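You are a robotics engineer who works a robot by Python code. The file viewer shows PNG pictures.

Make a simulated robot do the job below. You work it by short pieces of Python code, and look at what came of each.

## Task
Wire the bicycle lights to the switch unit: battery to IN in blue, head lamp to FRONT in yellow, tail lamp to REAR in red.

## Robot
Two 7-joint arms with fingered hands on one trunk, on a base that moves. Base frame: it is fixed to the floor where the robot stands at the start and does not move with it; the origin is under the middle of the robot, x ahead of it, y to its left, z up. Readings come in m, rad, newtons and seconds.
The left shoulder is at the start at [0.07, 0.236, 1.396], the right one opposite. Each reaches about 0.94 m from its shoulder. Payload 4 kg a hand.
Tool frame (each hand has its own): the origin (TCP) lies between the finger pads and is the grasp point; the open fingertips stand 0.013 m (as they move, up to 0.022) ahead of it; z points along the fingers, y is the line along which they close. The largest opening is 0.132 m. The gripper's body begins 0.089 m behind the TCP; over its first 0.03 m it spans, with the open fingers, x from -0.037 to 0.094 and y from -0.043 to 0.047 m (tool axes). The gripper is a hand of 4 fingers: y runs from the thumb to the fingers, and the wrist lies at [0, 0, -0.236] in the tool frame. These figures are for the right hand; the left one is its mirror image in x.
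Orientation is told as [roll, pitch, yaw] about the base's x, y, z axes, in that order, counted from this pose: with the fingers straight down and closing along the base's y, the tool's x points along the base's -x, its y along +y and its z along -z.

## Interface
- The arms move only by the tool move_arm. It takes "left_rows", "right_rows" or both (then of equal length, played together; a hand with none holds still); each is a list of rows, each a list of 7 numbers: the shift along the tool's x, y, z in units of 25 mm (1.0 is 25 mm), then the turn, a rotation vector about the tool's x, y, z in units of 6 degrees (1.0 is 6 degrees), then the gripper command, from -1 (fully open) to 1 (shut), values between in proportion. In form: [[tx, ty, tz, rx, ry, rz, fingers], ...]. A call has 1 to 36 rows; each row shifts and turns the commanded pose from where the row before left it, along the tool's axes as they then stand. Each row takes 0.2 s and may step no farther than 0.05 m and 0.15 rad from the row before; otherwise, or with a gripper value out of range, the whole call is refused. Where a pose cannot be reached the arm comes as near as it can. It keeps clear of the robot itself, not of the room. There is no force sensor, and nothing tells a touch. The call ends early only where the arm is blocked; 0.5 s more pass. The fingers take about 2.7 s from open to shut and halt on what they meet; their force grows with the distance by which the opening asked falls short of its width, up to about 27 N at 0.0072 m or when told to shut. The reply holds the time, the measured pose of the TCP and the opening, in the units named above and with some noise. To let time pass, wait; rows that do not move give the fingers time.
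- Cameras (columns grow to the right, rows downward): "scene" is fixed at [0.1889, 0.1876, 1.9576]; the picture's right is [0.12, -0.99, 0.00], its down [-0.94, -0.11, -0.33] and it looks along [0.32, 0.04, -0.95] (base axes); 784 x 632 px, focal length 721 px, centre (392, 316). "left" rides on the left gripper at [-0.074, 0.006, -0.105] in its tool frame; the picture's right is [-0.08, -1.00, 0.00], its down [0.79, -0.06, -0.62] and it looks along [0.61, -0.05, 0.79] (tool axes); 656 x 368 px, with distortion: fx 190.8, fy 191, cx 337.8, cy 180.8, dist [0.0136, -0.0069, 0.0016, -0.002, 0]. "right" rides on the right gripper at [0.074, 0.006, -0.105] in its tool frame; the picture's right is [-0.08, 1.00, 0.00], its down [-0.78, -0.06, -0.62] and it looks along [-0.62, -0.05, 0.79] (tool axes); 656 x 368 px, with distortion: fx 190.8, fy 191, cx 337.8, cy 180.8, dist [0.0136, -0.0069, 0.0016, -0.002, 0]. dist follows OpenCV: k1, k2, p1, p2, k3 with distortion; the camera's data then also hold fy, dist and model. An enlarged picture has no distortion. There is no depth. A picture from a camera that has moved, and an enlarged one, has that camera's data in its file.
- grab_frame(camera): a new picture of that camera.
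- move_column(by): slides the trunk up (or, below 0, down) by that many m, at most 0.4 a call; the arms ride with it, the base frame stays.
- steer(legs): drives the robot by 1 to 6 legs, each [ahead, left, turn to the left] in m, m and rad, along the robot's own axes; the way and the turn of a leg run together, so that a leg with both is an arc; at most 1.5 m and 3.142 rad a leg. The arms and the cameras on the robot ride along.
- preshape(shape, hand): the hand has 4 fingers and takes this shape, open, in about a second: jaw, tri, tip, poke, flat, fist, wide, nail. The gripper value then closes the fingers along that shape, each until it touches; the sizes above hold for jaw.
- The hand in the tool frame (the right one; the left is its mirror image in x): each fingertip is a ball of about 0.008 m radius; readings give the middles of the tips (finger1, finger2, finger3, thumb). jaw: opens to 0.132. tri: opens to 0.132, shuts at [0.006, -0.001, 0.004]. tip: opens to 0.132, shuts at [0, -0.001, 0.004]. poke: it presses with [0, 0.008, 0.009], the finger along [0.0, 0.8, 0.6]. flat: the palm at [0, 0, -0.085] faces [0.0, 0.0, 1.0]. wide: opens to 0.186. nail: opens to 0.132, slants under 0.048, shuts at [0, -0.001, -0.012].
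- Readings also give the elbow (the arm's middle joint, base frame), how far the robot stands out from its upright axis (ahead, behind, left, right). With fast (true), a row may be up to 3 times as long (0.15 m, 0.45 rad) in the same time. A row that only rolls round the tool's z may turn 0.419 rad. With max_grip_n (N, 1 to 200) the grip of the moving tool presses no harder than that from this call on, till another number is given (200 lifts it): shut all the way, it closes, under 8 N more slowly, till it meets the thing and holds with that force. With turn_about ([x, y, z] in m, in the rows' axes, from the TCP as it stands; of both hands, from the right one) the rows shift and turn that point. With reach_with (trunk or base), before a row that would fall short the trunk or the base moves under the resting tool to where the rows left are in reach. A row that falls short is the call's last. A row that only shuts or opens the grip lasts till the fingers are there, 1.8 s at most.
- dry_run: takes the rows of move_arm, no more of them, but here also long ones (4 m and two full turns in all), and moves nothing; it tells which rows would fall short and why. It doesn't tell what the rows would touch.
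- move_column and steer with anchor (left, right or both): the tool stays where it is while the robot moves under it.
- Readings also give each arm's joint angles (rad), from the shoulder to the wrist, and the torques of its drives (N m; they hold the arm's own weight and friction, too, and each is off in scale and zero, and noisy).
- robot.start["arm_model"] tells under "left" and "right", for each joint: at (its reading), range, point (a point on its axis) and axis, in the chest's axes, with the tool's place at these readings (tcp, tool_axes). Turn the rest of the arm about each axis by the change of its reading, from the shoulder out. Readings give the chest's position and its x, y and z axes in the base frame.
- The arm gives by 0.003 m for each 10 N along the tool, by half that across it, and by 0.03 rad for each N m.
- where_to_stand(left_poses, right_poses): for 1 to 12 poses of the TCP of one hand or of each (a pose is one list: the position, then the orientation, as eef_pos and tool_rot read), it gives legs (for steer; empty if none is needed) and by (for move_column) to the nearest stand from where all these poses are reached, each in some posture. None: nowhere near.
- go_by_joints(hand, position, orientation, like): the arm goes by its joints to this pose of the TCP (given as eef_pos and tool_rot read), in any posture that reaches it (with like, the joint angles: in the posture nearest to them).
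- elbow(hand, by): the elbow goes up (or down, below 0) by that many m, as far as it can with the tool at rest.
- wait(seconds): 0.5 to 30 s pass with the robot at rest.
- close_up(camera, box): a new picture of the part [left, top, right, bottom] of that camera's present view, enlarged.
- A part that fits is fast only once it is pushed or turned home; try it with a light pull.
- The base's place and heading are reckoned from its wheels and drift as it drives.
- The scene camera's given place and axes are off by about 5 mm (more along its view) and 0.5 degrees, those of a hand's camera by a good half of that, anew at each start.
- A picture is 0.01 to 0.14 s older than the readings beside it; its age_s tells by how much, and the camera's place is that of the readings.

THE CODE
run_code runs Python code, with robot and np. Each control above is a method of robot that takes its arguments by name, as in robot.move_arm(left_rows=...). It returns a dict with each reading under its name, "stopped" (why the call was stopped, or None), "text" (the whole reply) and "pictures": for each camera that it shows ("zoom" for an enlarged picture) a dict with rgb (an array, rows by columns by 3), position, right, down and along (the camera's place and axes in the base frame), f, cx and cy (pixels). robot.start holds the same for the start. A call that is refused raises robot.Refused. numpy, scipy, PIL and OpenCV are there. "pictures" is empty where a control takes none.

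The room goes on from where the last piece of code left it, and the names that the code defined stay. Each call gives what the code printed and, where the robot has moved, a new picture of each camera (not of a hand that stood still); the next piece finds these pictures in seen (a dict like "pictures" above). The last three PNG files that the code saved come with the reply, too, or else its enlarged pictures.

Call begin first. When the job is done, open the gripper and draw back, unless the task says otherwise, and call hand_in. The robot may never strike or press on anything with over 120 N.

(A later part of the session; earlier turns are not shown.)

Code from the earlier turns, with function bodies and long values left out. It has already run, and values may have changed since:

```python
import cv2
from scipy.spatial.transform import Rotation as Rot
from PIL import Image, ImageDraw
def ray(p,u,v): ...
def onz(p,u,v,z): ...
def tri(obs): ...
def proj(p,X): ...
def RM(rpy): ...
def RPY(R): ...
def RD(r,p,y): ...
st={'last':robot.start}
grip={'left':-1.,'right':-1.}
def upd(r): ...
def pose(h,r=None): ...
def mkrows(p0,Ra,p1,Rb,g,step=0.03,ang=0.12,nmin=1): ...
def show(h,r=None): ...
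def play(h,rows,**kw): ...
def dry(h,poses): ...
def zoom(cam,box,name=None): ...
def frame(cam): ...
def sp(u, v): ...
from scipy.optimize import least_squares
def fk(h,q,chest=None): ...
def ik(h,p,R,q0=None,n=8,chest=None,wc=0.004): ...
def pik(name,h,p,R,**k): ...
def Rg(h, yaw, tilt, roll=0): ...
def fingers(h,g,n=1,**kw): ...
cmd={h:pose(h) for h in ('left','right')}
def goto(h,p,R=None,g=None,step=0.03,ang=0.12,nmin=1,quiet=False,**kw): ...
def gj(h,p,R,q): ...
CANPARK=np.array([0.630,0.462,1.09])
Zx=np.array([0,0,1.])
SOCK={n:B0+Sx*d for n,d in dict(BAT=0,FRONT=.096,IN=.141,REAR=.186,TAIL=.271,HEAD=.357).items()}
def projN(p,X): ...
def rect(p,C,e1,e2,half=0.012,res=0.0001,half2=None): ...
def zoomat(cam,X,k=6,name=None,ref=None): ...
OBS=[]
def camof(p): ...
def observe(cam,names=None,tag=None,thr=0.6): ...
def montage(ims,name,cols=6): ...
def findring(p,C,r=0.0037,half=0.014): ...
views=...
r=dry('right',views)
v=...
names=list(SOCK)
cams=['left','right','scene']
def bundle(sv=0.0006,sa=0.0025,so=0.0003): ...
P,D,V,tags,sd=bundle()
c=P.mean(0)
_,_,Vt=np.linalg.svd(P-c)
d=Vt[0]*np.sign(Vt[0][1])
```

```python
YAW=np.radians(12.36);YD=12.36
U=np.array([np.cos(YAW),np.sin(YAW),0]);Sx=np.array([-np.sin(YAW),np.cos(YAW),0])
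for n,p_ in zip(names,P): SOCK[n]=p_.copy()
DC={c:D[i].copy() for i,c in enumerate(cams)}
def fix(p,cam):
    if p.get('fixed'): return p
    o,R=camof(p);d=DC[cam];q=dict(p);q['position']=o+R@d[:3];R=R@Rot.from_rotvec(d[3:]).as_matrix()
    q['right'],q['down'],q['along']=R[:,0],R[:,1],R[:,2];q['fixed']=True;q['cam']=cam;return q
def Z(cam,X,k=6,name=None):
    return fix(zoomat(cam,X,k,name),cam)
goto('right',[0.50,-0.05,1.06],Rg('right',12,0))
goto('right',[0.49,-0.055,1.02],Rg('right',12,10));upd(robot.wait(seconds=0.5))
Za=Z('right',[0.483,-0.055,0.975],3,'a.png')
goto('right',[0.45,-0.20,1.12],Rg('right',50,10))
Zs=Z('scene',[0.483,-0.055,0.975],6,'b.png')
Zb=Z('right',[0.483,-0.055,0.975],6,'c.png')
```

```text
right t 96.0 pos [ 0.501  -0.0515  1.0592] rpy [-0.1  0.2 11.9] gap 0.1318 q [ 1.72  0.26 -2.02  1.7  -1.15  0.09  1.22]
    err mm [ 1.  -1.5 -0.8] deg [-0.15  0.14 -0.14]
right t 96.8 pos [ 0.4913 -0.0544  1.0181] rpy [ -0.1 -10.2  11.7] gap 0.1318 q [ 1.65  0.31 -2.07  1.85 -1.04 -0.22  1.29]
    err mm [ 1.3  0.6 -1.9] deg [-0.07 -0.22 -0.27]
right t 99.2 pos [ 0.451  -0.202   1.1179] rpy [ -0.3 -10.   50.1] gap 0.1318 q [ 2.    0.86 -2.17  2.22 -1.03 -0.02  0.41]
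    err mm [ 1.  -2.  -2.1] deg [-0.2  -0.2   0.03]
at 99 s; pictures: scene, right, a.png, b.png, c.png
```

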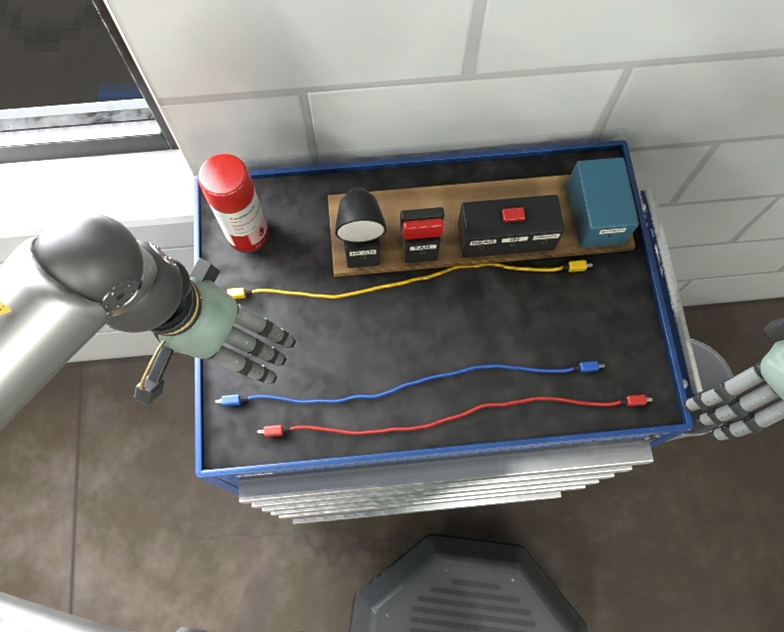

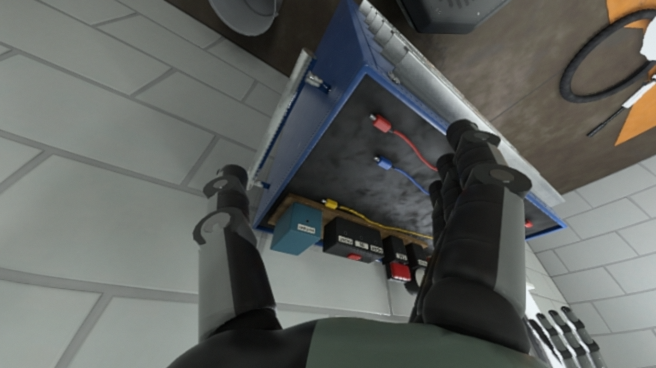

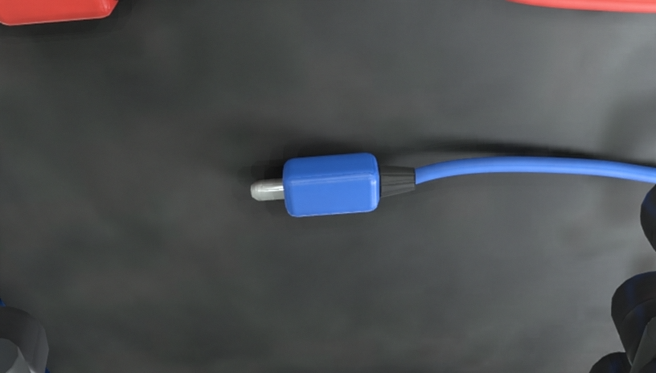

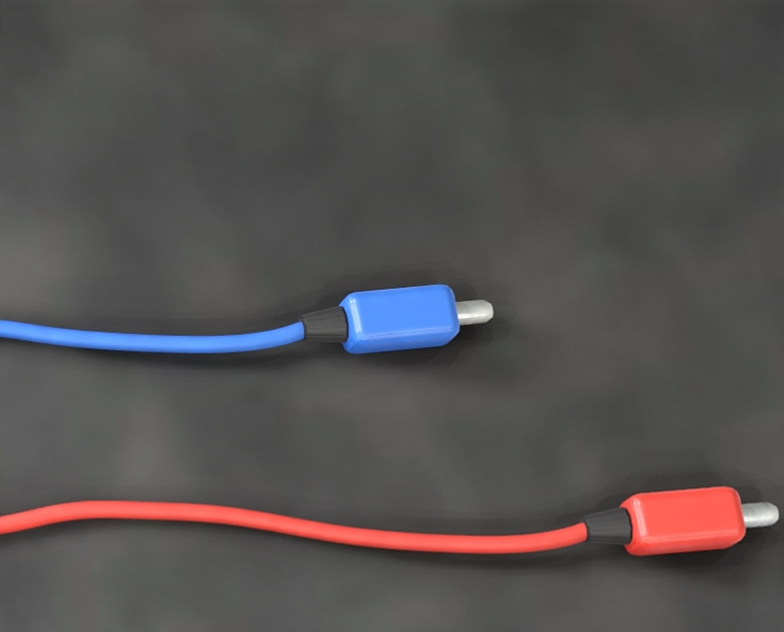

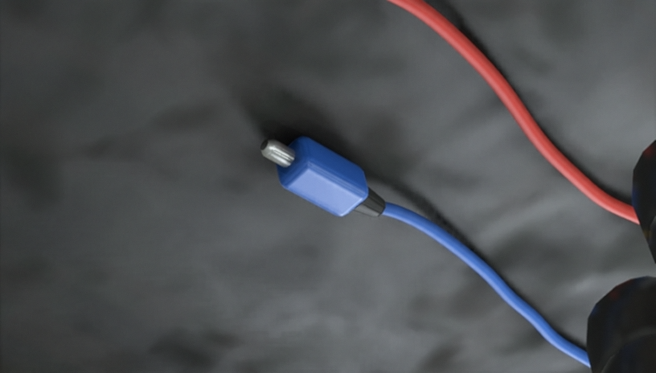

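```python
T,e1=tri([(Za,251,191),(Zs,493,310),(Zb,265,148)]);E,e2=tri([(Za,415,176),(Zs,303,329),(Zb,384,209)])
print(T,e1,E,e2,np.linalg.norm(T-E),np.degrees(np.arctan2((T-E)[1],(T-E)[0])))
DIM=dict(L=0.026,W=0.014,H=0.012,pl=0.009,pr=0.0025,rl=0.010,rr=0.002)
def plugpts(dim=None):
    d=dim or DIM;r=d['rr']
    # plug frame: origin at the centre of the body's front face, x along the pin, z up
    sph=np.array([[np.cos(a)*np.cos(b),np.sin(a)*np.cos(b),np.sin(b)] for a in np.linspace(0,2*np.pi,16,endpoint=False) for b in np.linspace(-np.pi/2,np.pi/2,9)])*r
    body=np.concatenate([sph+[x,y,z] for x in (-r,-d['L']+r) for y in (-d['W']/2+r,d['W']/2-r) for z in (-d['H']/2+r,d['H']/2-r)])
    a=np.linspace(0,2*np.pi,20,endpoint=False);cyl=lambda x,r:np.stack([np.full(20,x),r*np.cos(a),r*np.sin(a)],1)
    pin=np.concatenate([cyl(0,d['pr']),cyl(d['pl']-0.0015,d['pr']),cyl(d['pl'],d['pr']*0.55)])
    rel=np.concatenate([cyl(-d['L'],0.0042),cyl(-d['L']-d['rl'],0.0028)])
    return body,pin,rel
def overlay(p,F,Rp,name=None,dim=None,sc=1,extra=()):
    im=cv2.resize(p['rgb'],None,fx=sc,fy=sc,interpolation=cv2.INTER_CUBIC)
    for pts in plugpts(dim):
        uv=projN(p,F+pts@Rp.T)*sc-0.5
        cv2.polylines(im,[cv2.convexHull((uv*16).astype(np.int32))],True,(0,255,0),1,cv2.LINE_AA,4)
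    for X in extra:
        u,v=projN(p,X)*sc;cv2.drawMarker(im,(int(u),int(v)),(255,0,255),cv2.MARKER_CROSS,12,1)
    if name: Image.fromarray(im).save(name)
    return im
def Rplug(yaw,pitch=0,roll=0): return Rot.from_euler('ZYX',[yaw,-pitch,roll],degrees=True).as_matrix()
def cmask(p,col):
    a=p['rgb'].astype(np.float32);r,g,b=a[...,0],a[...,1],a[...,2]
    return {'blue':b-r,'red':r-np.maximum(g,b),'yellow':np.minimum(r,g)-b}[col]
def bodyhull(p,col,X):
    m=(cmask(p,col)>35).astype(np.uint8);m=cv2.morphologyEx(m,cv2.MORPH_OPEN,np.ones((3,3)))
    n,lab,stt,cen=cv2.connectedComponentsWithStats(m);u,v=projN(p,X)
    k=lab[int(v),int(u)]
    if k==0: k=1+np.argmin(np.hypot(cen[1:,0]-u,cen[1:,1]-v))
    ys,xs=np.nonzero(lab==k);return cv2.convexHull(np.stack([xs,ys],1).astype(np.int32))[:,0].astype(float)+0.5
ang=np.linspace(0,2*np.pi,48,endpoint=False);DIRS=np.stack([np.cos(ang),np.sin(ang)],1)
ims=[Za,Zs,Zb];hs=[bodyhull(p,'blue',(T+E)/2) for p in ims]
def f(x):
    dim=dict(DIM,L=x[4],W=x[5],H=x[6],rr=x[7]);b=plugpts(dim)[0]@Rplug(x[3]*1000).T+x[:3];res=[]
    for k,(p,h) in enumerate(zip(ims,hs)):
        res.append(((projN(p,b)+x[8+2*k:10+2*k]*1000)@DIRS.T).max(0)-(h@DIRS.T).max(0)-0.5)
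    return np.r_[np.concatenate(res),x[8:]*300]
a=(T-E)/np.linalg.norm(T-E)
s_=least_squares(f,np.r_[T-a*0.009,-0.078,0.026,0.014,0.012,0.002,np.zeros(6)],x_scale=0.001,loss='soft_l1');x=s_.x;print(x*1000,np.abs(s_.fun).mean())
DIM.update(L=x[4],W=x[5],H=x[6],rr=x[7])
for p,n in zip(ims,'abc'): overlay(p,x[:3],Rplug(x[3]*1000),n+'.png',sc=2 if n!='b' else 1)
Fb,yb=x[:3].copy(),x[3]*1000
```

```text
[ 0.4899 -0.0767  0.9666] [0.0008, 0.0011, 0.0007] [ 0.4796 -0.0324  0.9662] [0.0007, 0.0006, 0.0003] 0.04543280676007879 -76.88638552708169
[486.5019 -67.0205 967.892  -78.0149  26.05    13.5756  12.6427   3.1072  -5.3589   1.8908  -3.1199   0.1085  -8.1405  -2.8398] 0.47361956082322837
at 99 s; pictures: a.png, b.png, c.png
```

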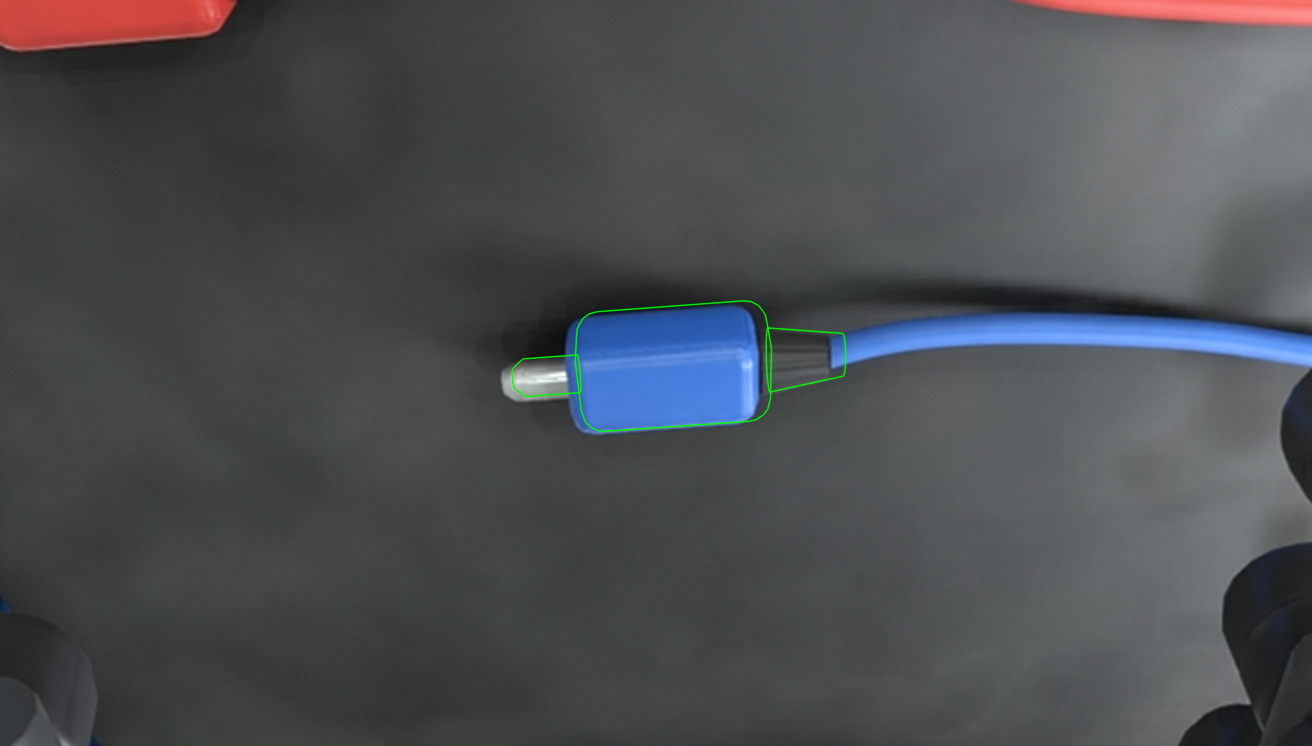

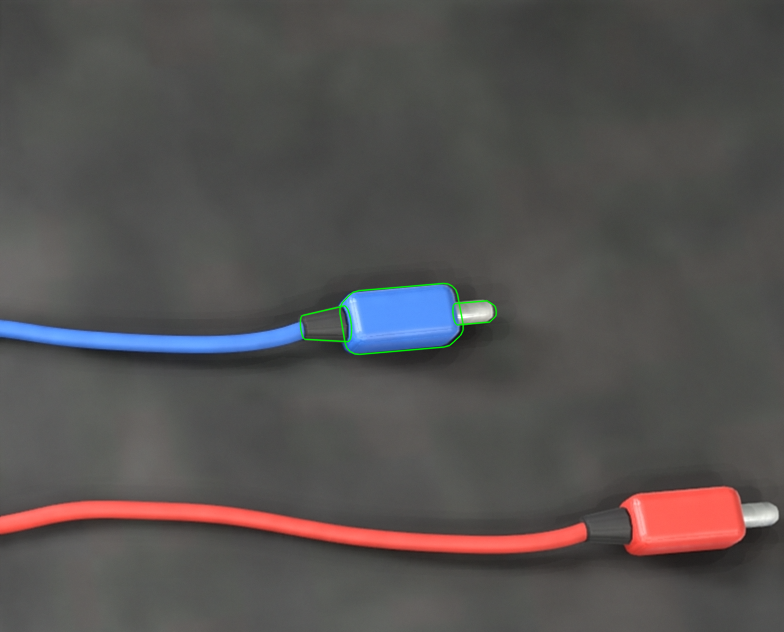

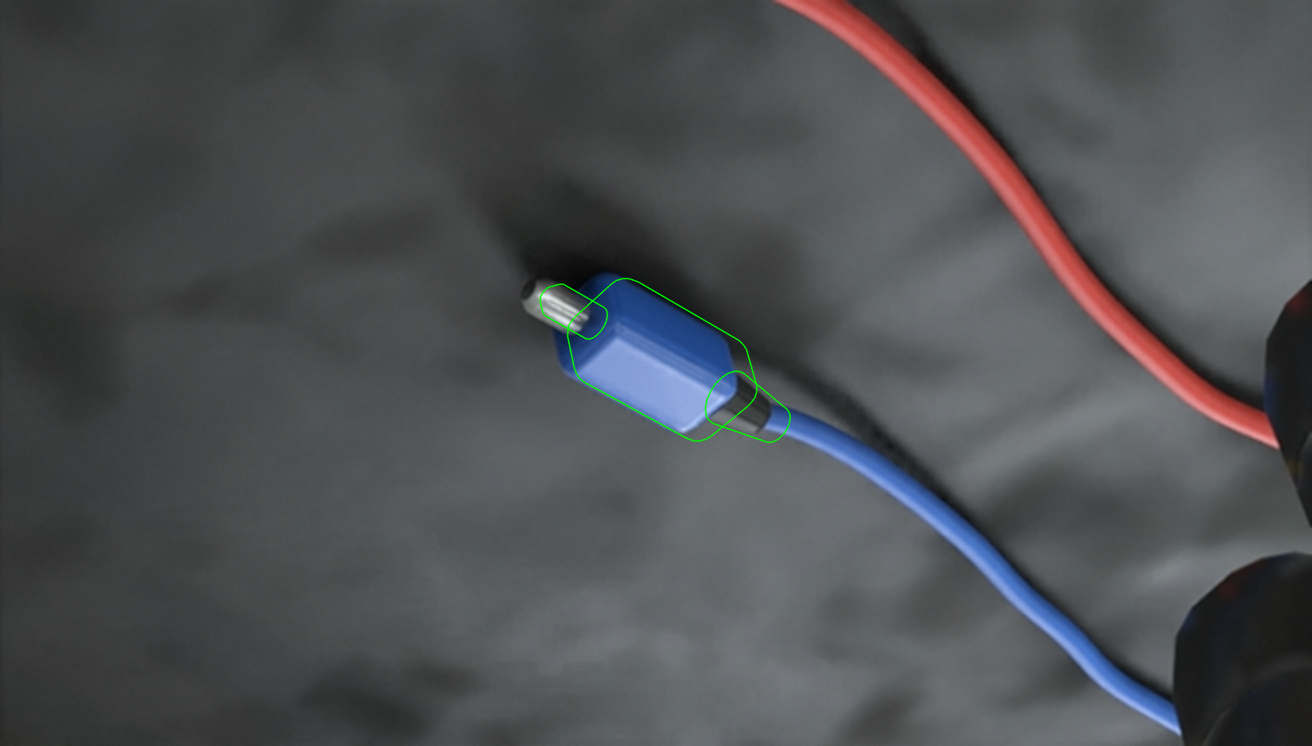

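```python
TZ=0.960;AZ=0.9666
DIM.update(L=0.026,W=0.0132,H=0.0132,rr=0.003,rl=0.010)
def ds(X): X=np.array(X)-SOCK['BAT'];return np.array([-X@U,X@Sx,X[2]+SOCK['BAT'][2]-TZ])
def W(d,s_,z): X=SOCK['BAT']-d*U+s_*Sx;X[2]=z;return X
goto('right',[0.55,-0.04,1.06],Rg('right',12,15));upd(robot.wait(seconds=0.5))
Ya=Z('right',[0.645,-0.02,1.0],2.2,'a.png')
goto('right',[0.45,-0.20,1.12],Rg('right',50,10))
Ys=Z('scene',[0.645,-0.03,0.99],5,'b.png')
Ra=Z('right',[0.42,-0.15,0.97],2.5,'c.png')
```

```text
right t 101.2 pos [ 0.5517 -0.0406  1.0597] rpy [ -0.1 -15.2  11.7] gap 0.1318 q [ 1.74  0.28 -2.05  1.76 -1.03 -0.17  1.24]
    err mm [ 1.7 -0.6 -0.3] deg [-0.02 -0.19 -0.27]
right t 103.6 pos [ 0.4516 -0.1979  1.1186] rpy [ -0.5 -10.1  49.8] gap 0.1318 q [ 2.    0.85 -2.18  2.21 -1.03 -0.01  0.42]
    err mm [ 1.6  2.1 -1.4] deg [-0.23 -0.4  -0.23]
at 104 s; pictures: scene, right, a.png, b.png, c.png
```

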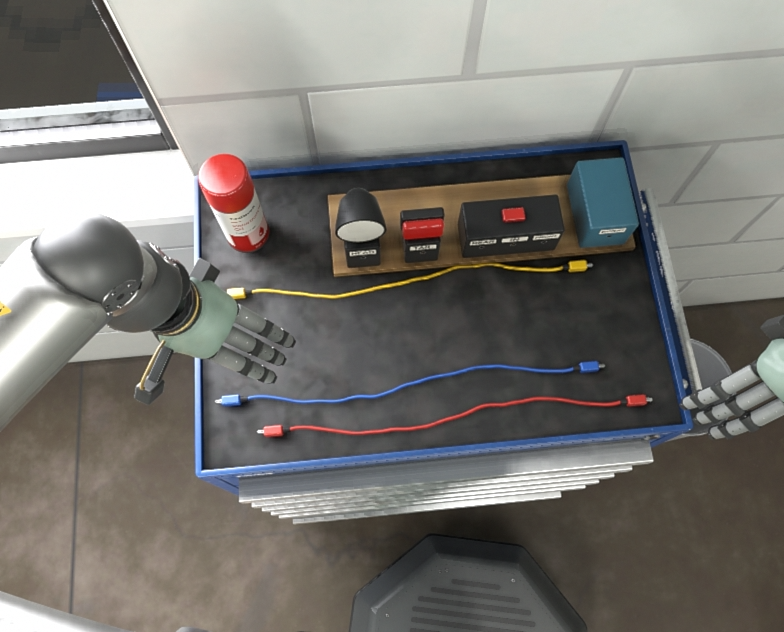

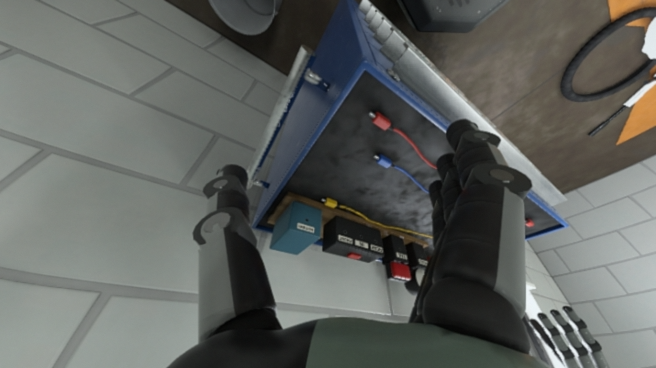

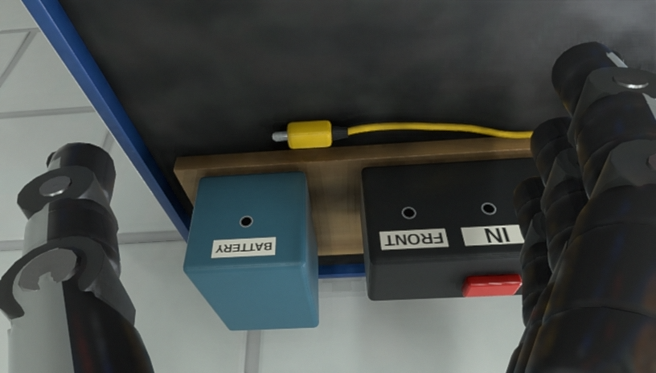

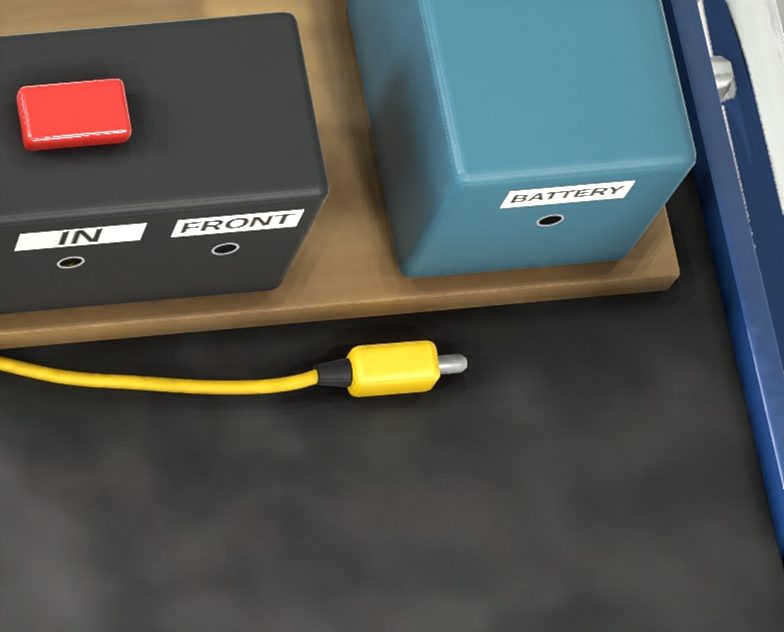

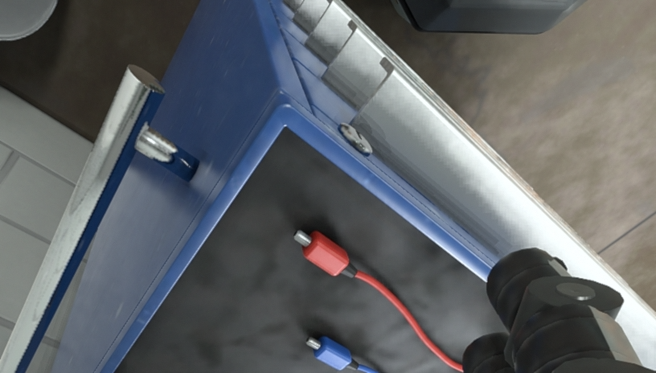

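```python
def pt(n,obs):
    X,e=tri(obs);print(n,X,'d,s,h',ds(X),e);return X
pt('ytip',[(Ya,272,137),(Ys,467,363)]);pt('yend',[(Ya,348,132),(Ys,317,377)])
pt('board top corner',[(Ya,174,168),(Ys,680,273)]);pt('board bot corner',[(Ya,177,157),(Ys,668,290)])
pt('bat top R',[(Ya,184,270),(Ys,695,160)]);pt('bat top L',[(Ya,313,264),(Ys,460,181)]);pt('sw top R',[(Ya,366,259),(Ys,327,194)])
sf=fix(frame('scene'),'scene')
pt('rim inner corner FR',[(Ra,286,124),(sf,685,425)])
print(ds(onz(Ra,286,124,0.972)))
for n,(u,v) in dict(FL=(203,469),RL=(202,181),RR=(623,148),FR=(685,425)).items(): print(n,ds(onz(sf,u,v,0.972)))
for n,(u,v) in dict(bL=(230,400),rL=(273,431),yL=(236,293),bR=(589,366),rR=(637,401),yR=(577,266)).items(): print(n,onz(sf,u,v,AZ),ds(onz(sf,u,v,AZ)))
print('can',ds([0.524,0.17,1]),'park',ds(CANPARK))
```

```text
ytip [ 0.6419 -0.0543  0.9656] d,s,h [0.0243 0.017  0.0056] [0.0002, 0.0002]
yend [ 0.6319 -0.0101  0.9658] d,s,h [0.0246 0.0624 0.0058] [0.0001, 0.0001]
board top corner [ 0.6784 -0.1162  0.9665] d,s,h [ 0.0019 -0.0512  0.0065] [0.0002, 0.0002]
board bot corner [ 0.676  -0.1151  0.959 ] d,s,h [ 0.004  -0.0497 -0.001 ] [0.0, 0.0]
bat top R [ 0.6793 -0.0983  1.0365] d,s,h [-0.0028 -0.0339  0.0765] [0.0003, 0.0003]
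bat top L [ 0.6626 -0.0301  1.0384] d,s,h [-0.0011  0.0362  0.0784] [0.0025, 0.0025]
sw top R [0.6585 0.0022 1.0338] d,s,h [-0.004   0.0686  0.0738] [0.0013, 0.0013]
rim inner corner FR [ 0.4185 -0.1888  0.9629] d,s,h [ 0.2713 -0.0665  0.0029] [0.0, 0.0]
[ 0.2731 -0.0691  0.012 ]
FL [0.2701 0.5936 0.012 ]
RL [-0.1681  0.5912  0.012 ]
RR [-0.1638 -0.0642  0.012 ]
FR [ 0.2726 -0.0627  0.012 ]
bL [0.3764 0.44   0.9666] [0.1779 0.5567 0.0066]
rL [0.341  0.373  0.9666] [0.2268 0.4988 0.0066]
yL [0.534  0.4621 0.9666] [0.0192 0.5446 0.0066]
bR [ 0.4856 -0.0538  0.9666] [0.1768 0.051  0.0066]
rR [ 0.4434 -0.1216  0.9666] [ 0.2326 -0.0062  0.0066]
yR [ 0.6368 -0.0311  0.9666] [0.0243 0.0408 0.0066]
can [0.0914 0.2614 0.04  ] park [-0.0746  0.5239  0.13  ]
at 104 s; pictures: none, as the robot has not moved
```

```python
r=upd(robot.preshape(shape='poke',hand='right'));print(r['right_fingertips'],r['right_finger_gap'])
grip['right']=-1
def tips(h,r=None):
    r=r or st['last'];P,R=pose(h,r);return P+np.array(r[h+'_fingertips'])@R.T
def at(X,R,off): return np.array(X)-R@np.array(off)
def servo(h,p,R,tol=0.0007,n=3,step=0.02,quiet=False,rot=True,**kw):
    p=np.array(p,float)
    goto(h,p+bias[h],R,step=step,quiet=True,**kw)
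    for i in range(n):
        P,Q=pose(h);e=p-P;er=Rot.from_matrix(R@Q.T).as_rotvec()
        if np.linalg.norm(e)<tol: break
        goto(h,cmd[h][0]+0.8*e,cmd[h][1],quiet=True,nmin=2)
    P,Q=pose(h)
    if not quiet: show(h);print('    err mm',((P-p)*1000).round(1),'deg',np.degrees(Rot.from_matrix(Q@R.T).as_rotvec()).round(2),'cmd off',((cmd[h][0]-p)*1000).round(1))
bias={'left':np.zeros(3),'right':np.zeros(3)}
Rp=Rg('right',YD,30)
off=np.array(r['right_fingertips'][1])
goto('right',at(W(0.06,0.04,1.06),Rp,off),Rp)
servo('right',at(W(0.03,0.04,1.0),Rp,off),Rp)
for t_ in tips('right'): print(ds(t_))
goto('left',W(0.15,0.27,1.06),Rg('left',-40,30))
p=Z('left',W(0.02,0.05,1.01),2.5,'a.png')
```

```text
[[0.0235, 0.009, -0.0302], [-0.0006, 0.0079, -0.0317], [-0.0232, 0.01, -0.032], [0.0, 0.0056, 0.0028]] 0.0
right t 107.7 pos [ 0.6186 -0.0453  1.0315] rpy [ -0.2 -29.7  12.2] gap 0.0 q [ 1.63  0.32 -2.1   1.68 -0.82 -0.46  1.07]
    err mm [-0.2 -1.4 -0.7] deg [-0.2   0.23 -0.24]
right t 111.1 pos [ 0.6467 -0.0384  0.9745] rpy [ -0.3 -29.8  12.3] gap 0.0 q [ 1.5   0.25 -2.12  1.44 -0.7  -0.43  0.94]
    err mm [-1.4 -0.9  2.3] deg [-0.29  0.15 -0.18] cmd off [ 2.5  4.6 -4.6]
[0.0527 0.0421 0.0312]
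[0.0326 0.0426 0.043 ]
[0.0127 0.0428 0.0543]
[0.0146 0.0333 0.0119]
left t 114.3 pos [0.4689 0.1641 1.057 ] rpy [ -0.1  29.7 140. ] gap 0.132 q [ 1.59  1.02 -2.07  2.23 -0.65 -0.47  0.25]
    err mm [ 3.9 -1.8 -3. ] deg [0.25 0.14 0.09]
at 114 s; pictures: scene, right, left, a.png
```

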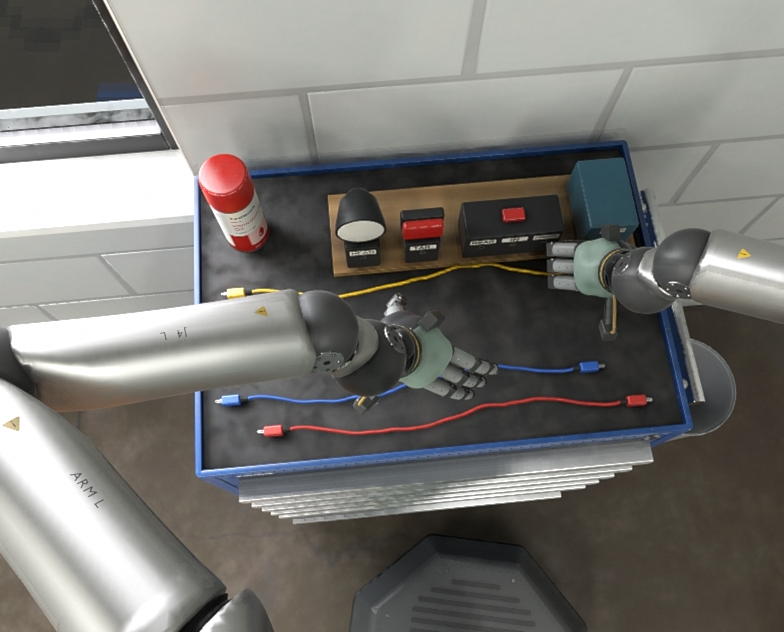

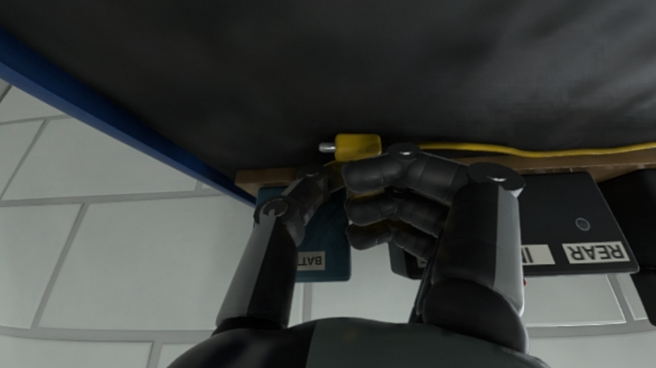

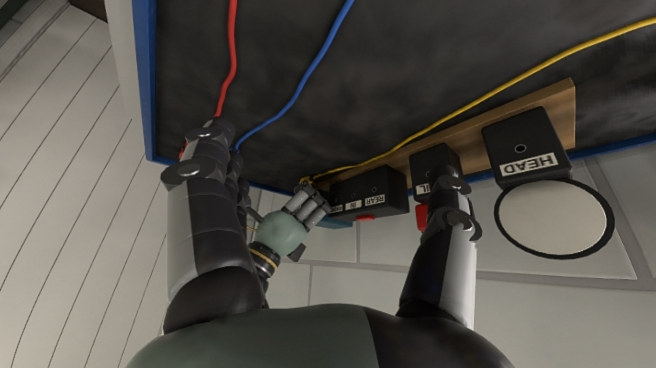

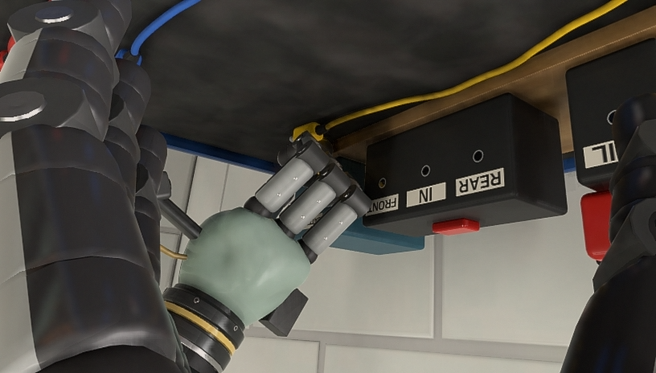

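```python
P0,_=pose('right')
goto('right',P0-0.006*U+[0,0,0.0005],Rp,step=0.004)
print(ds(tips('right')[3]))
goto('right',P0-0.03*U+0.004*Sx+[0,0,-0.0005],Rp,step=0.004)
print(ds(tips('right')[3]))
p=Z('right',tips('right')[3],2.5,'a.png')
```

```text
right t 115.6 pos [ 0.6425 -0.0404  0.9759] rpy [  0.  -30.   12.3] gap 0.0 q [ 1.5   0.26 -2.13  1.48 -0.69 -0.46  0.94]
    err mm [ 1.7 -0.2  0.3] deg [-0.01  0.03 -0.04]
[0.0184 0.0285 0.0116]
right t 117.4 pos [ 0.6183 -0.0419  0.9748] rpy [  0.1 -29.9  12.2] gap 0.0 q [ 1.49  0.29 -2.12  1.56 -0.71 -0.52  0.97]
    err mm [ 1.8 -0.5  0.2] deg [ 0.03  0.1  -0.13]
[0.0426 0.0345 0.0114]
at 117 s; pictures: scene, right, a.png
```

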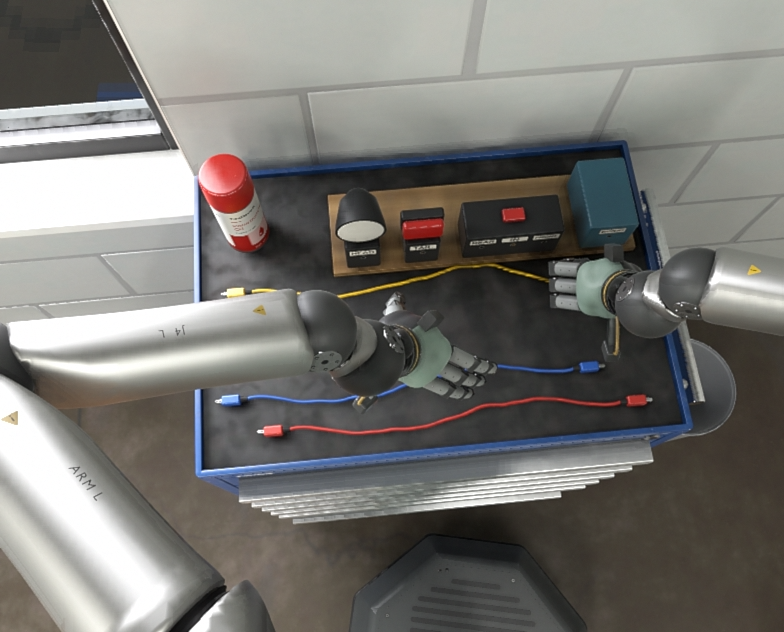

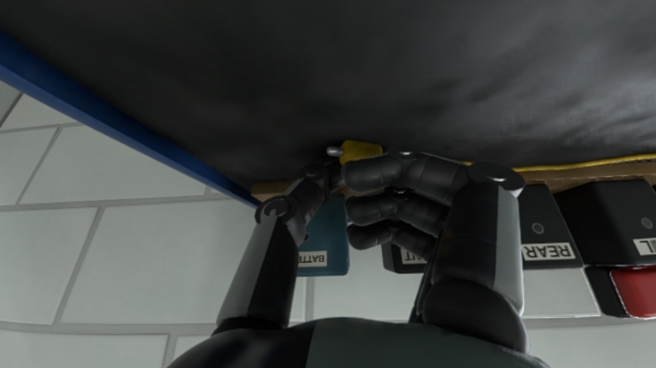

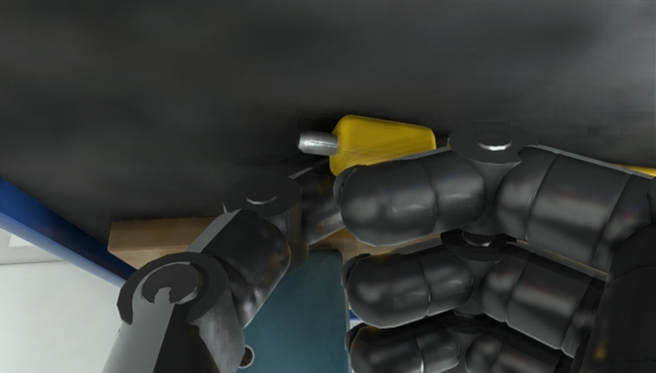

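```python
goto('right',P0-0.045*U+0.018*Sx+[0,0,-0.0005],Rp,step=0.004)
goto('right',P0-0.068*U+0.026*Sx+[0,0,-0.0005],Rp,step=0.004)
print(ds(tips('right')[3]))
p=Z('right',tips('right')[3],2.5,'a.png')
goto('right',P0-0.064*U+0.024*Sx+[0,0,0.06],Rp,step=0.015)
goto('right',[0.50,-0.2,1.10],Rg('right',40,20))
goto('left',[0.42,0.42,1.16],Rg('left',-20,10))
```

```text
right t 119.0 pos [ 0.6    -0.032   0.9751] rpy [ -0.3 -29.9  12.4] gap 0.0 q [ 1.49  0.27 -2.12  1.6  -0.74 -0.56  1.02]
    err mm [ 1.1 -1.1  0.5] deg [-0.27  0.09 -0.13]
right t 120.7 pos [ 0.5777 -0.03    0.974 ] rpy [ -0.1 -30.1  12.2] gap 0.0 q [ 1.48  0.28 -2.12  1.67 -0.76 -0.62  1.07]
    err mm [ 3.  -1.9 -0.6] deg [-0.07 -0.16 -0.21]
[0.0797 0.0548 0.0106]
right t 122.2 pos [ 0.5808 -0.0311  1.0342] rpy [ -0.1 -30.   12.2] gap 0.0 q [ 1.58  0.32 -2.05  1.77 -0.9  -0.57  1.15]
    err mm [ 1.8 -1.9 -0.9] deg [-0.06  0.02 -0.18]
right t 124.5 pos [ 0.4996 -0.2017  1.0976] rpy [ -0.1 -20.   39.7] gap 0.0 q [ 1.88  0.94 -2.15  2.14 -0.88 -0.17  0.42]
    err mm [-0.4 -1.7 -2.4] deg [-0.09 -0.07 -0.33]
left t 127.7 pos [0.4223 0.416  1.1589] rpy [  0.2   9.9 160.2] gap 0.132 q [ 1.93  1.5  -1.86  2.15 -1.45  0.    0.31]
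    err mm [ 2.3 -4.  -1.1] deg [-0.13  0.14  0.17]
at 128 s; pictures: scene, right, left, a.png
```

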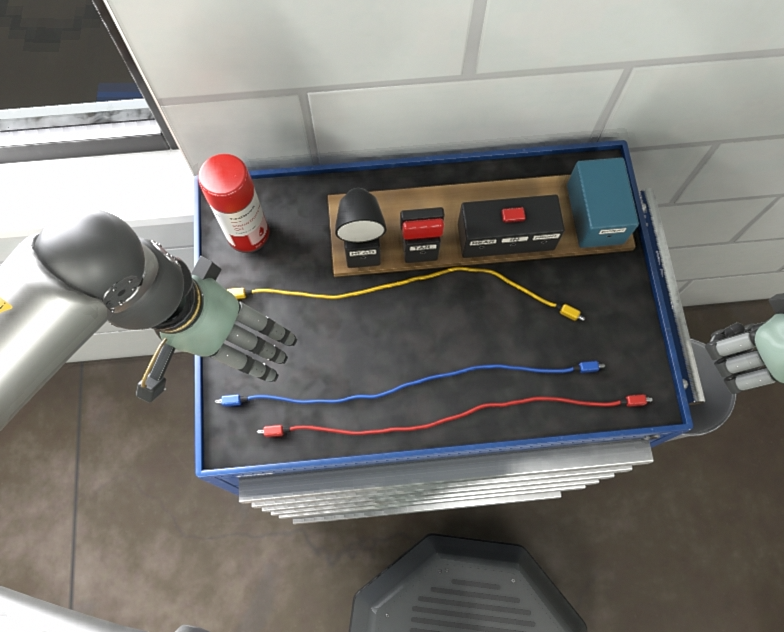

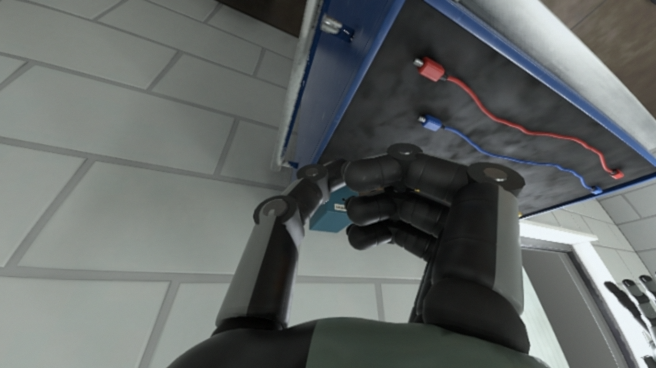

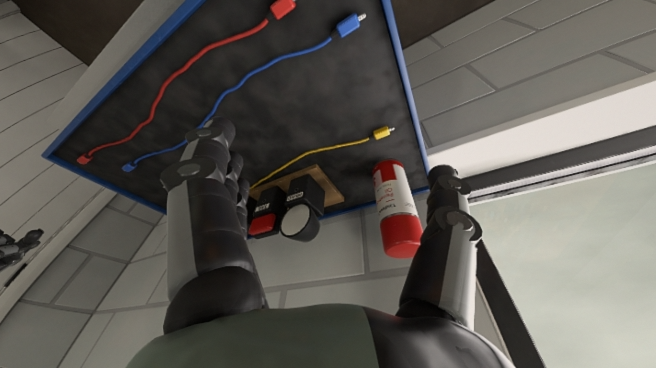

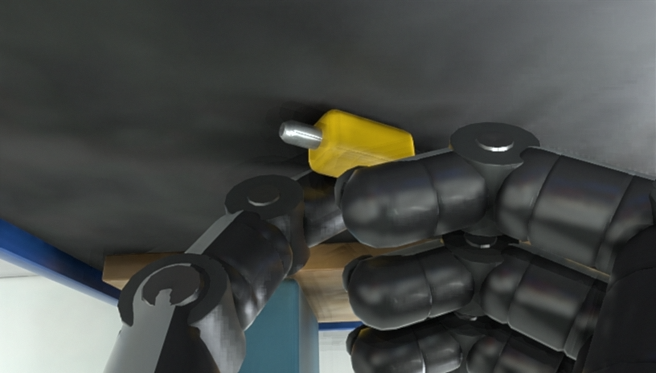

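```python
def fitplug(ps,col,C,yaw,z=None,name=None,free=False):
    # silhouette fit of a plug lying on the mat; C = guess of body centre
    z=z or AZ;C=np.array([C[0],C[1],z]);hs=[]
    for p in ps:
        m=(cmask(p,col)>35).astype(np.uint8)
        sc=p['f']/np.linalg.norm(C-p['position']);k=int(sc*0.0075)|1
        core=cv2.morphologyEx(m,cv2.MORPH_OPEN,cv2.getStructuringElement(cv2.MORPH_ELLIPSE,(k,k)))
        n,lab,stt,cen=cv2.connectedComponentsWithStats(core);u,v=projN(p,C)
        j=1+np.argmin(np.hypot(cen[1:,0]-u,cen[1:,1]-v))
        k2=max(3,int(sc*0.0012))|1
        ys,xs=np.nonzero(cv2.dilate((lab==j).astype(np.uint8),np.ones((k2,k2)))&m)
        hs.append(cv2.convexHull(np.stack([xs,ys],1).astype(np.int32))[:,0].astype(float)+0.5)
    B=plugpts()[0]+[DIM['L']/2,0,0]
    def f(x):
        b=B@Rplug(x[2]*1000).T+[x[0],x[1],z+(x[3] if free else 0)]
        return np.r_[np.concatenate([(projN(p,b)@DIRS.T).max(0)-(h@DIRS.T).max(0)-0.5 for p,h in zip(ps,hs)]),x[3]]
    s_=least_squares(f,[C[0],C[1],yaw/1000,0],x_scale=0.001,loss='soft_l1');x=s_.x
    C=np.array([x[0],x[1],z+(x[3] if free else 0)]);yaw=x[2]*1000;Rp=Rplug(yaw);F=C+Rp[:,0]*DIM['L']/2
    print('plug',col,'C',C,'dsh',ds(C),'yaw %.1f'%yaw,'res %.2f'%np.abs(s_.fun).mean())
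    if name: montage([overlay(p,F,Rp) for p in ps],name,cols=2)
    return C,yaw
def sceneplug(col,u,v,yaw,name=None):
    C=onz(sf,u,v,AZ);return fitplug([Z('scene',C)],col,C,yaw,name=name)
C,yw=sceneplug('yellow',570,312,-112,'a.png')
PIN=np.array([0,-0.0015,0.004])
r=upd(robot.preshape(shape='tip',hand='left'));grip['left']=0.55
Rk=Rg('left',yw,0)
dry('left',[([0.5,0.2,1.12],Rg('left',-60,0)),(at(C+[0,0,0.09],Rk,PIN),Rk),(at(C,Rk,PIN),Rk)])
```

```text
plug yellow C [ 0.5626 -0.024   0.9666] dsh [0.0953 0.0636 0.0066] yaw -111.8 res 0.71
9 every row is in reach
left fingertips at the last pose, as now bent (base frame): [[0.475, 0.038, 0.979], [0.492, 0.007, 0.963], [0.458, -0.005, 0.978], [0.631, -0.049, 0.964]]
at 129 s; pictures: scene, a.png
```

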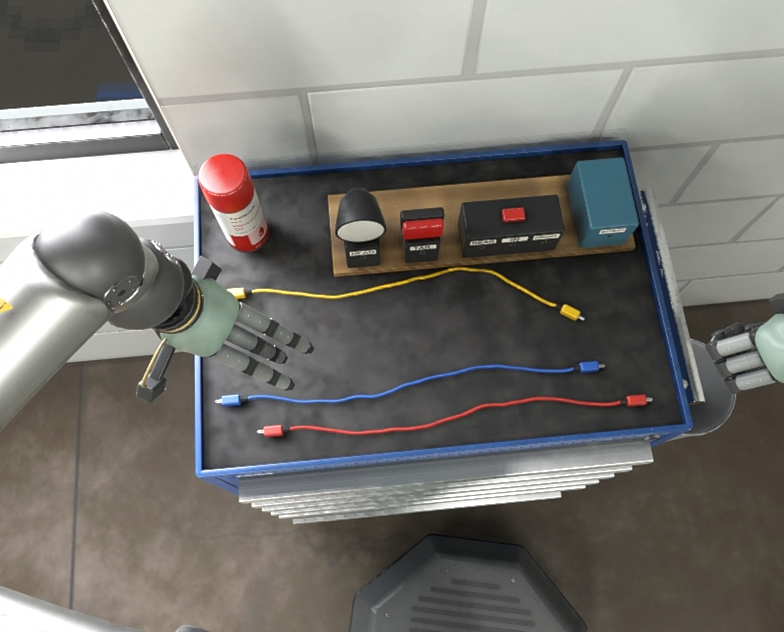

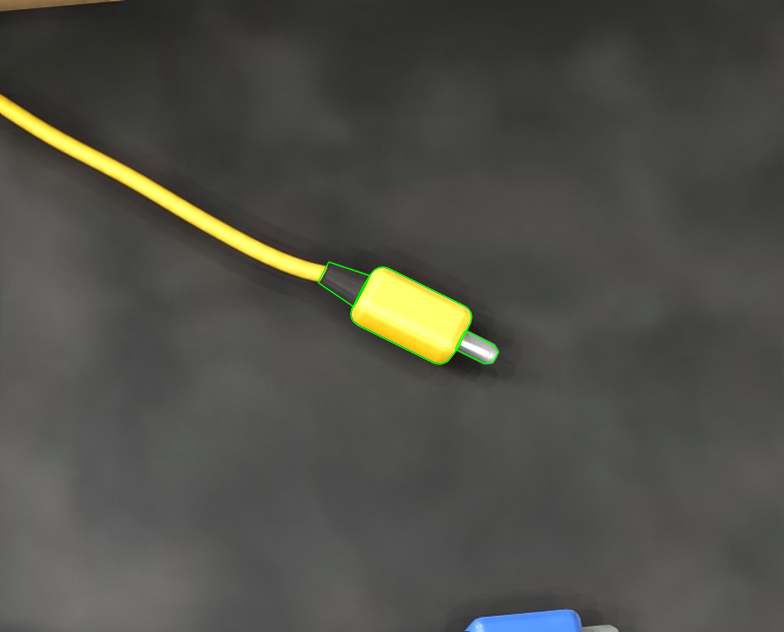

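```python
upd(robot.preshape(shape='jaw',hand='right'));grip['right']=-1
goto('right',[0.50,-0.15,1.03],Rg('right',60,35))
goto('left',[0.5,0.2,1.12],Rg('left',-60,0))
goto('left',at(C+[0,0,0.09],Rk,PIN),Rk)
servo('left',at(C+[0,0,0.025],Rk,PIN),Rk)
print([ds(t_) for t_ in tips('left')])
def drawtips(p,h,im=None):
    im=p['rgb'].copy() if im is None else im
    for t_ in tips(h):
        c=t_-p['position']
        if c@p['along']<0.01: continue
        u,v=projN(p,t_);cv2.circle(im,(int(u),int(v)),int(0.008*p['f']/(c@p['along'])),(255,0,255),1,cv2.LINE_AA)
    return im
pa=Z('left',C+[0,0,0.01],3);pb=Z('right',C+[0,0,0.04],1.8)
C2,yw2=fitplug([pa],'yellow',C,yw)
F=C+Rplug(yw)[:,0]*0.013
Image.fromarray(drawtips(pa,'left',overlay(pa,F,Rplug(yw)))).save('a.png')
Image.fromarray(drawtips(pb,'left',overlay(pb,F,Rplug(yw)))).save('b.png')
```

```text
right t 130.8 pos [ 0.501  -0.152   1.0285] rpy [ -0.1 -35.1  59.8] gap 0.1312 q [ 1.6   1.   -2.18  2.03 -0.41 -0.15 -0.2 ]
    err mm [ 1.  -2.  -1.5] deg [ 0.01 -0.11 -0.31]
left t 133.5 pos [0.5017 0.1972 1.1179] rpy [ -0.2  -0.4 120. ] gap 0.0296 q [ 1.87  0.66 -2.01  1.9  -1.26  0.13  0.16]
    err mm [ 1.7 -2.8 -2.1] deg [ 0.43  0.05 -0.02]
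left t 135.7 pos [ 0.5648 -0.0252  1.0593] rpy [ 0.1 -0.2 68.4] gap 0.0287 q [ 1.74 -0.03 -2.1   1.28 -1.09  0.3  -0.6 ]
    err mm [ 3.6 -1.7 -1.3] deg [0.2  0.04 0.17]
left t 139.4 pos [ 0.5608 -0.0239  0.9949] rpy [ 0.2 -0.1 68.5] gap 0.0287 q [ 1.62 -0.06 -2.16  1.2  -1.03  0.24 -0.63]
    err mm [-0.4 -0.4 -0.7] deg [0.12 0.14 0.23] cmd off [-1.9  0.9  2.5]
[array([0.1666, 0.1384, 0.0443]), array([0.1167, 0.0772, 0.03  ]), array([0.1947, 0.1015, 0.0472]), array([0.0765, 0.0509, 0.0301])]
plug yellow C [ 0.5633 -0.0245  0.9666] dsh [0.0947 0.063  0.0066] yaw -112.1 res 2.55
at 139 s; pictures: scene, right, left, a.png, b.png
```

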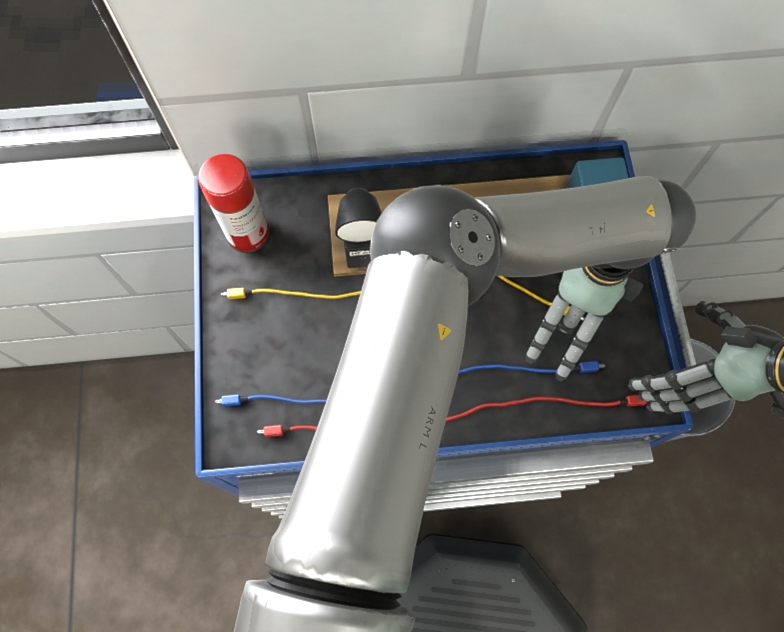

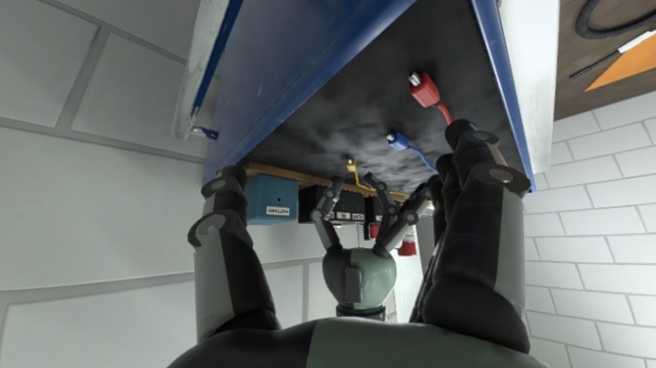

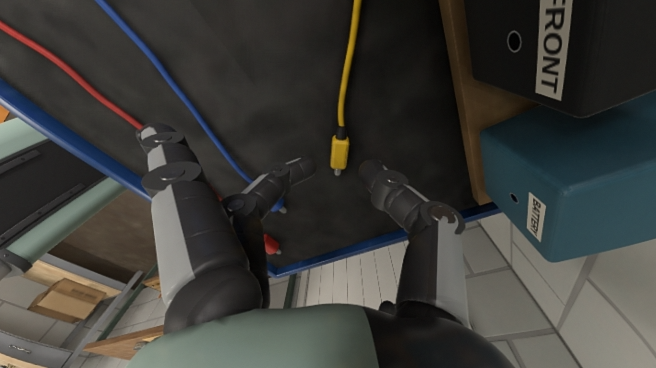

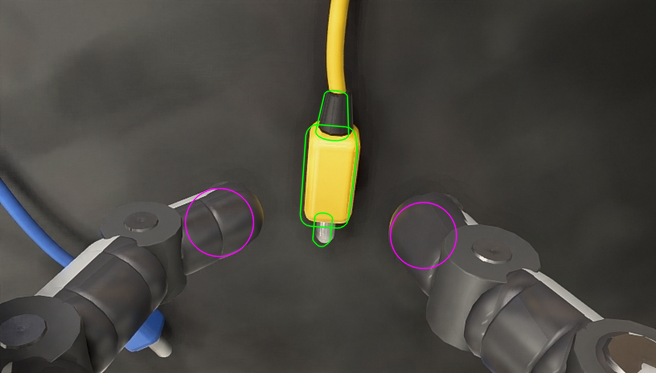

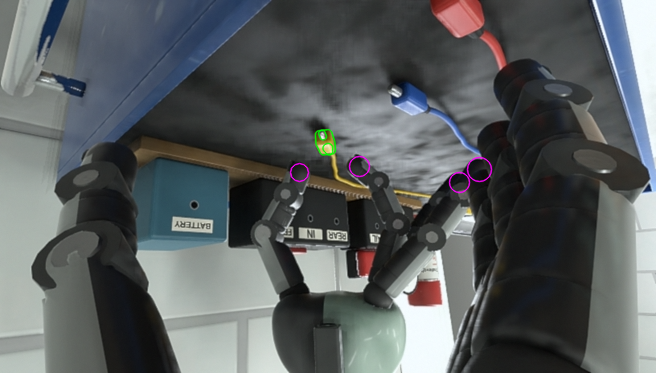

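```python
C=(C+C2)/2
bias['left']=np.array([-0.0015,0.001,0.002])
servo('left',at([C[0],C[1],TZ+0.0115],Rk,PIN),Rk,step=0.006)
print([ds(t_) for t_ in tips('left')])
pa=Z('left',C+[0,0,0.0],4);pb=Z('right',C+[0,0,0.01],6)
F=C+Rplug(yw)[:,0]*0.013
Image.fromarray(drawtips(pa,'left')).save('a.png')
Image.fromarray(cv2.resize(drawtips(pb,'left'),None,fx=2,fy=2,interpolation=cv2.INTER_CUBIC)[::-1,::-1]).save('b.png')
```

```text
left t 142.5 pos [ 0.5635 -0.0234  0.9755] rpy [ 0.2 -0.1 68.5] gap 0.0287 q [ 1.58 -0.08 -2.18  1.16 -1.01  0.23 -0.65]
    err mm [2.  0.3 0. ] deg [0.12 0.14 0.23] cmd off [-2.6  0.3  1.4]
[array([0.1639, 0.1384, 0.0249]), array([0.1139, 0.0771, 0.0106]), array([0.192 , 0.1014, 0.0278]), array([0.0737, 0.0508, 0.0107])]
at 142 s; pictures: scene, left, a.png, b.png
```

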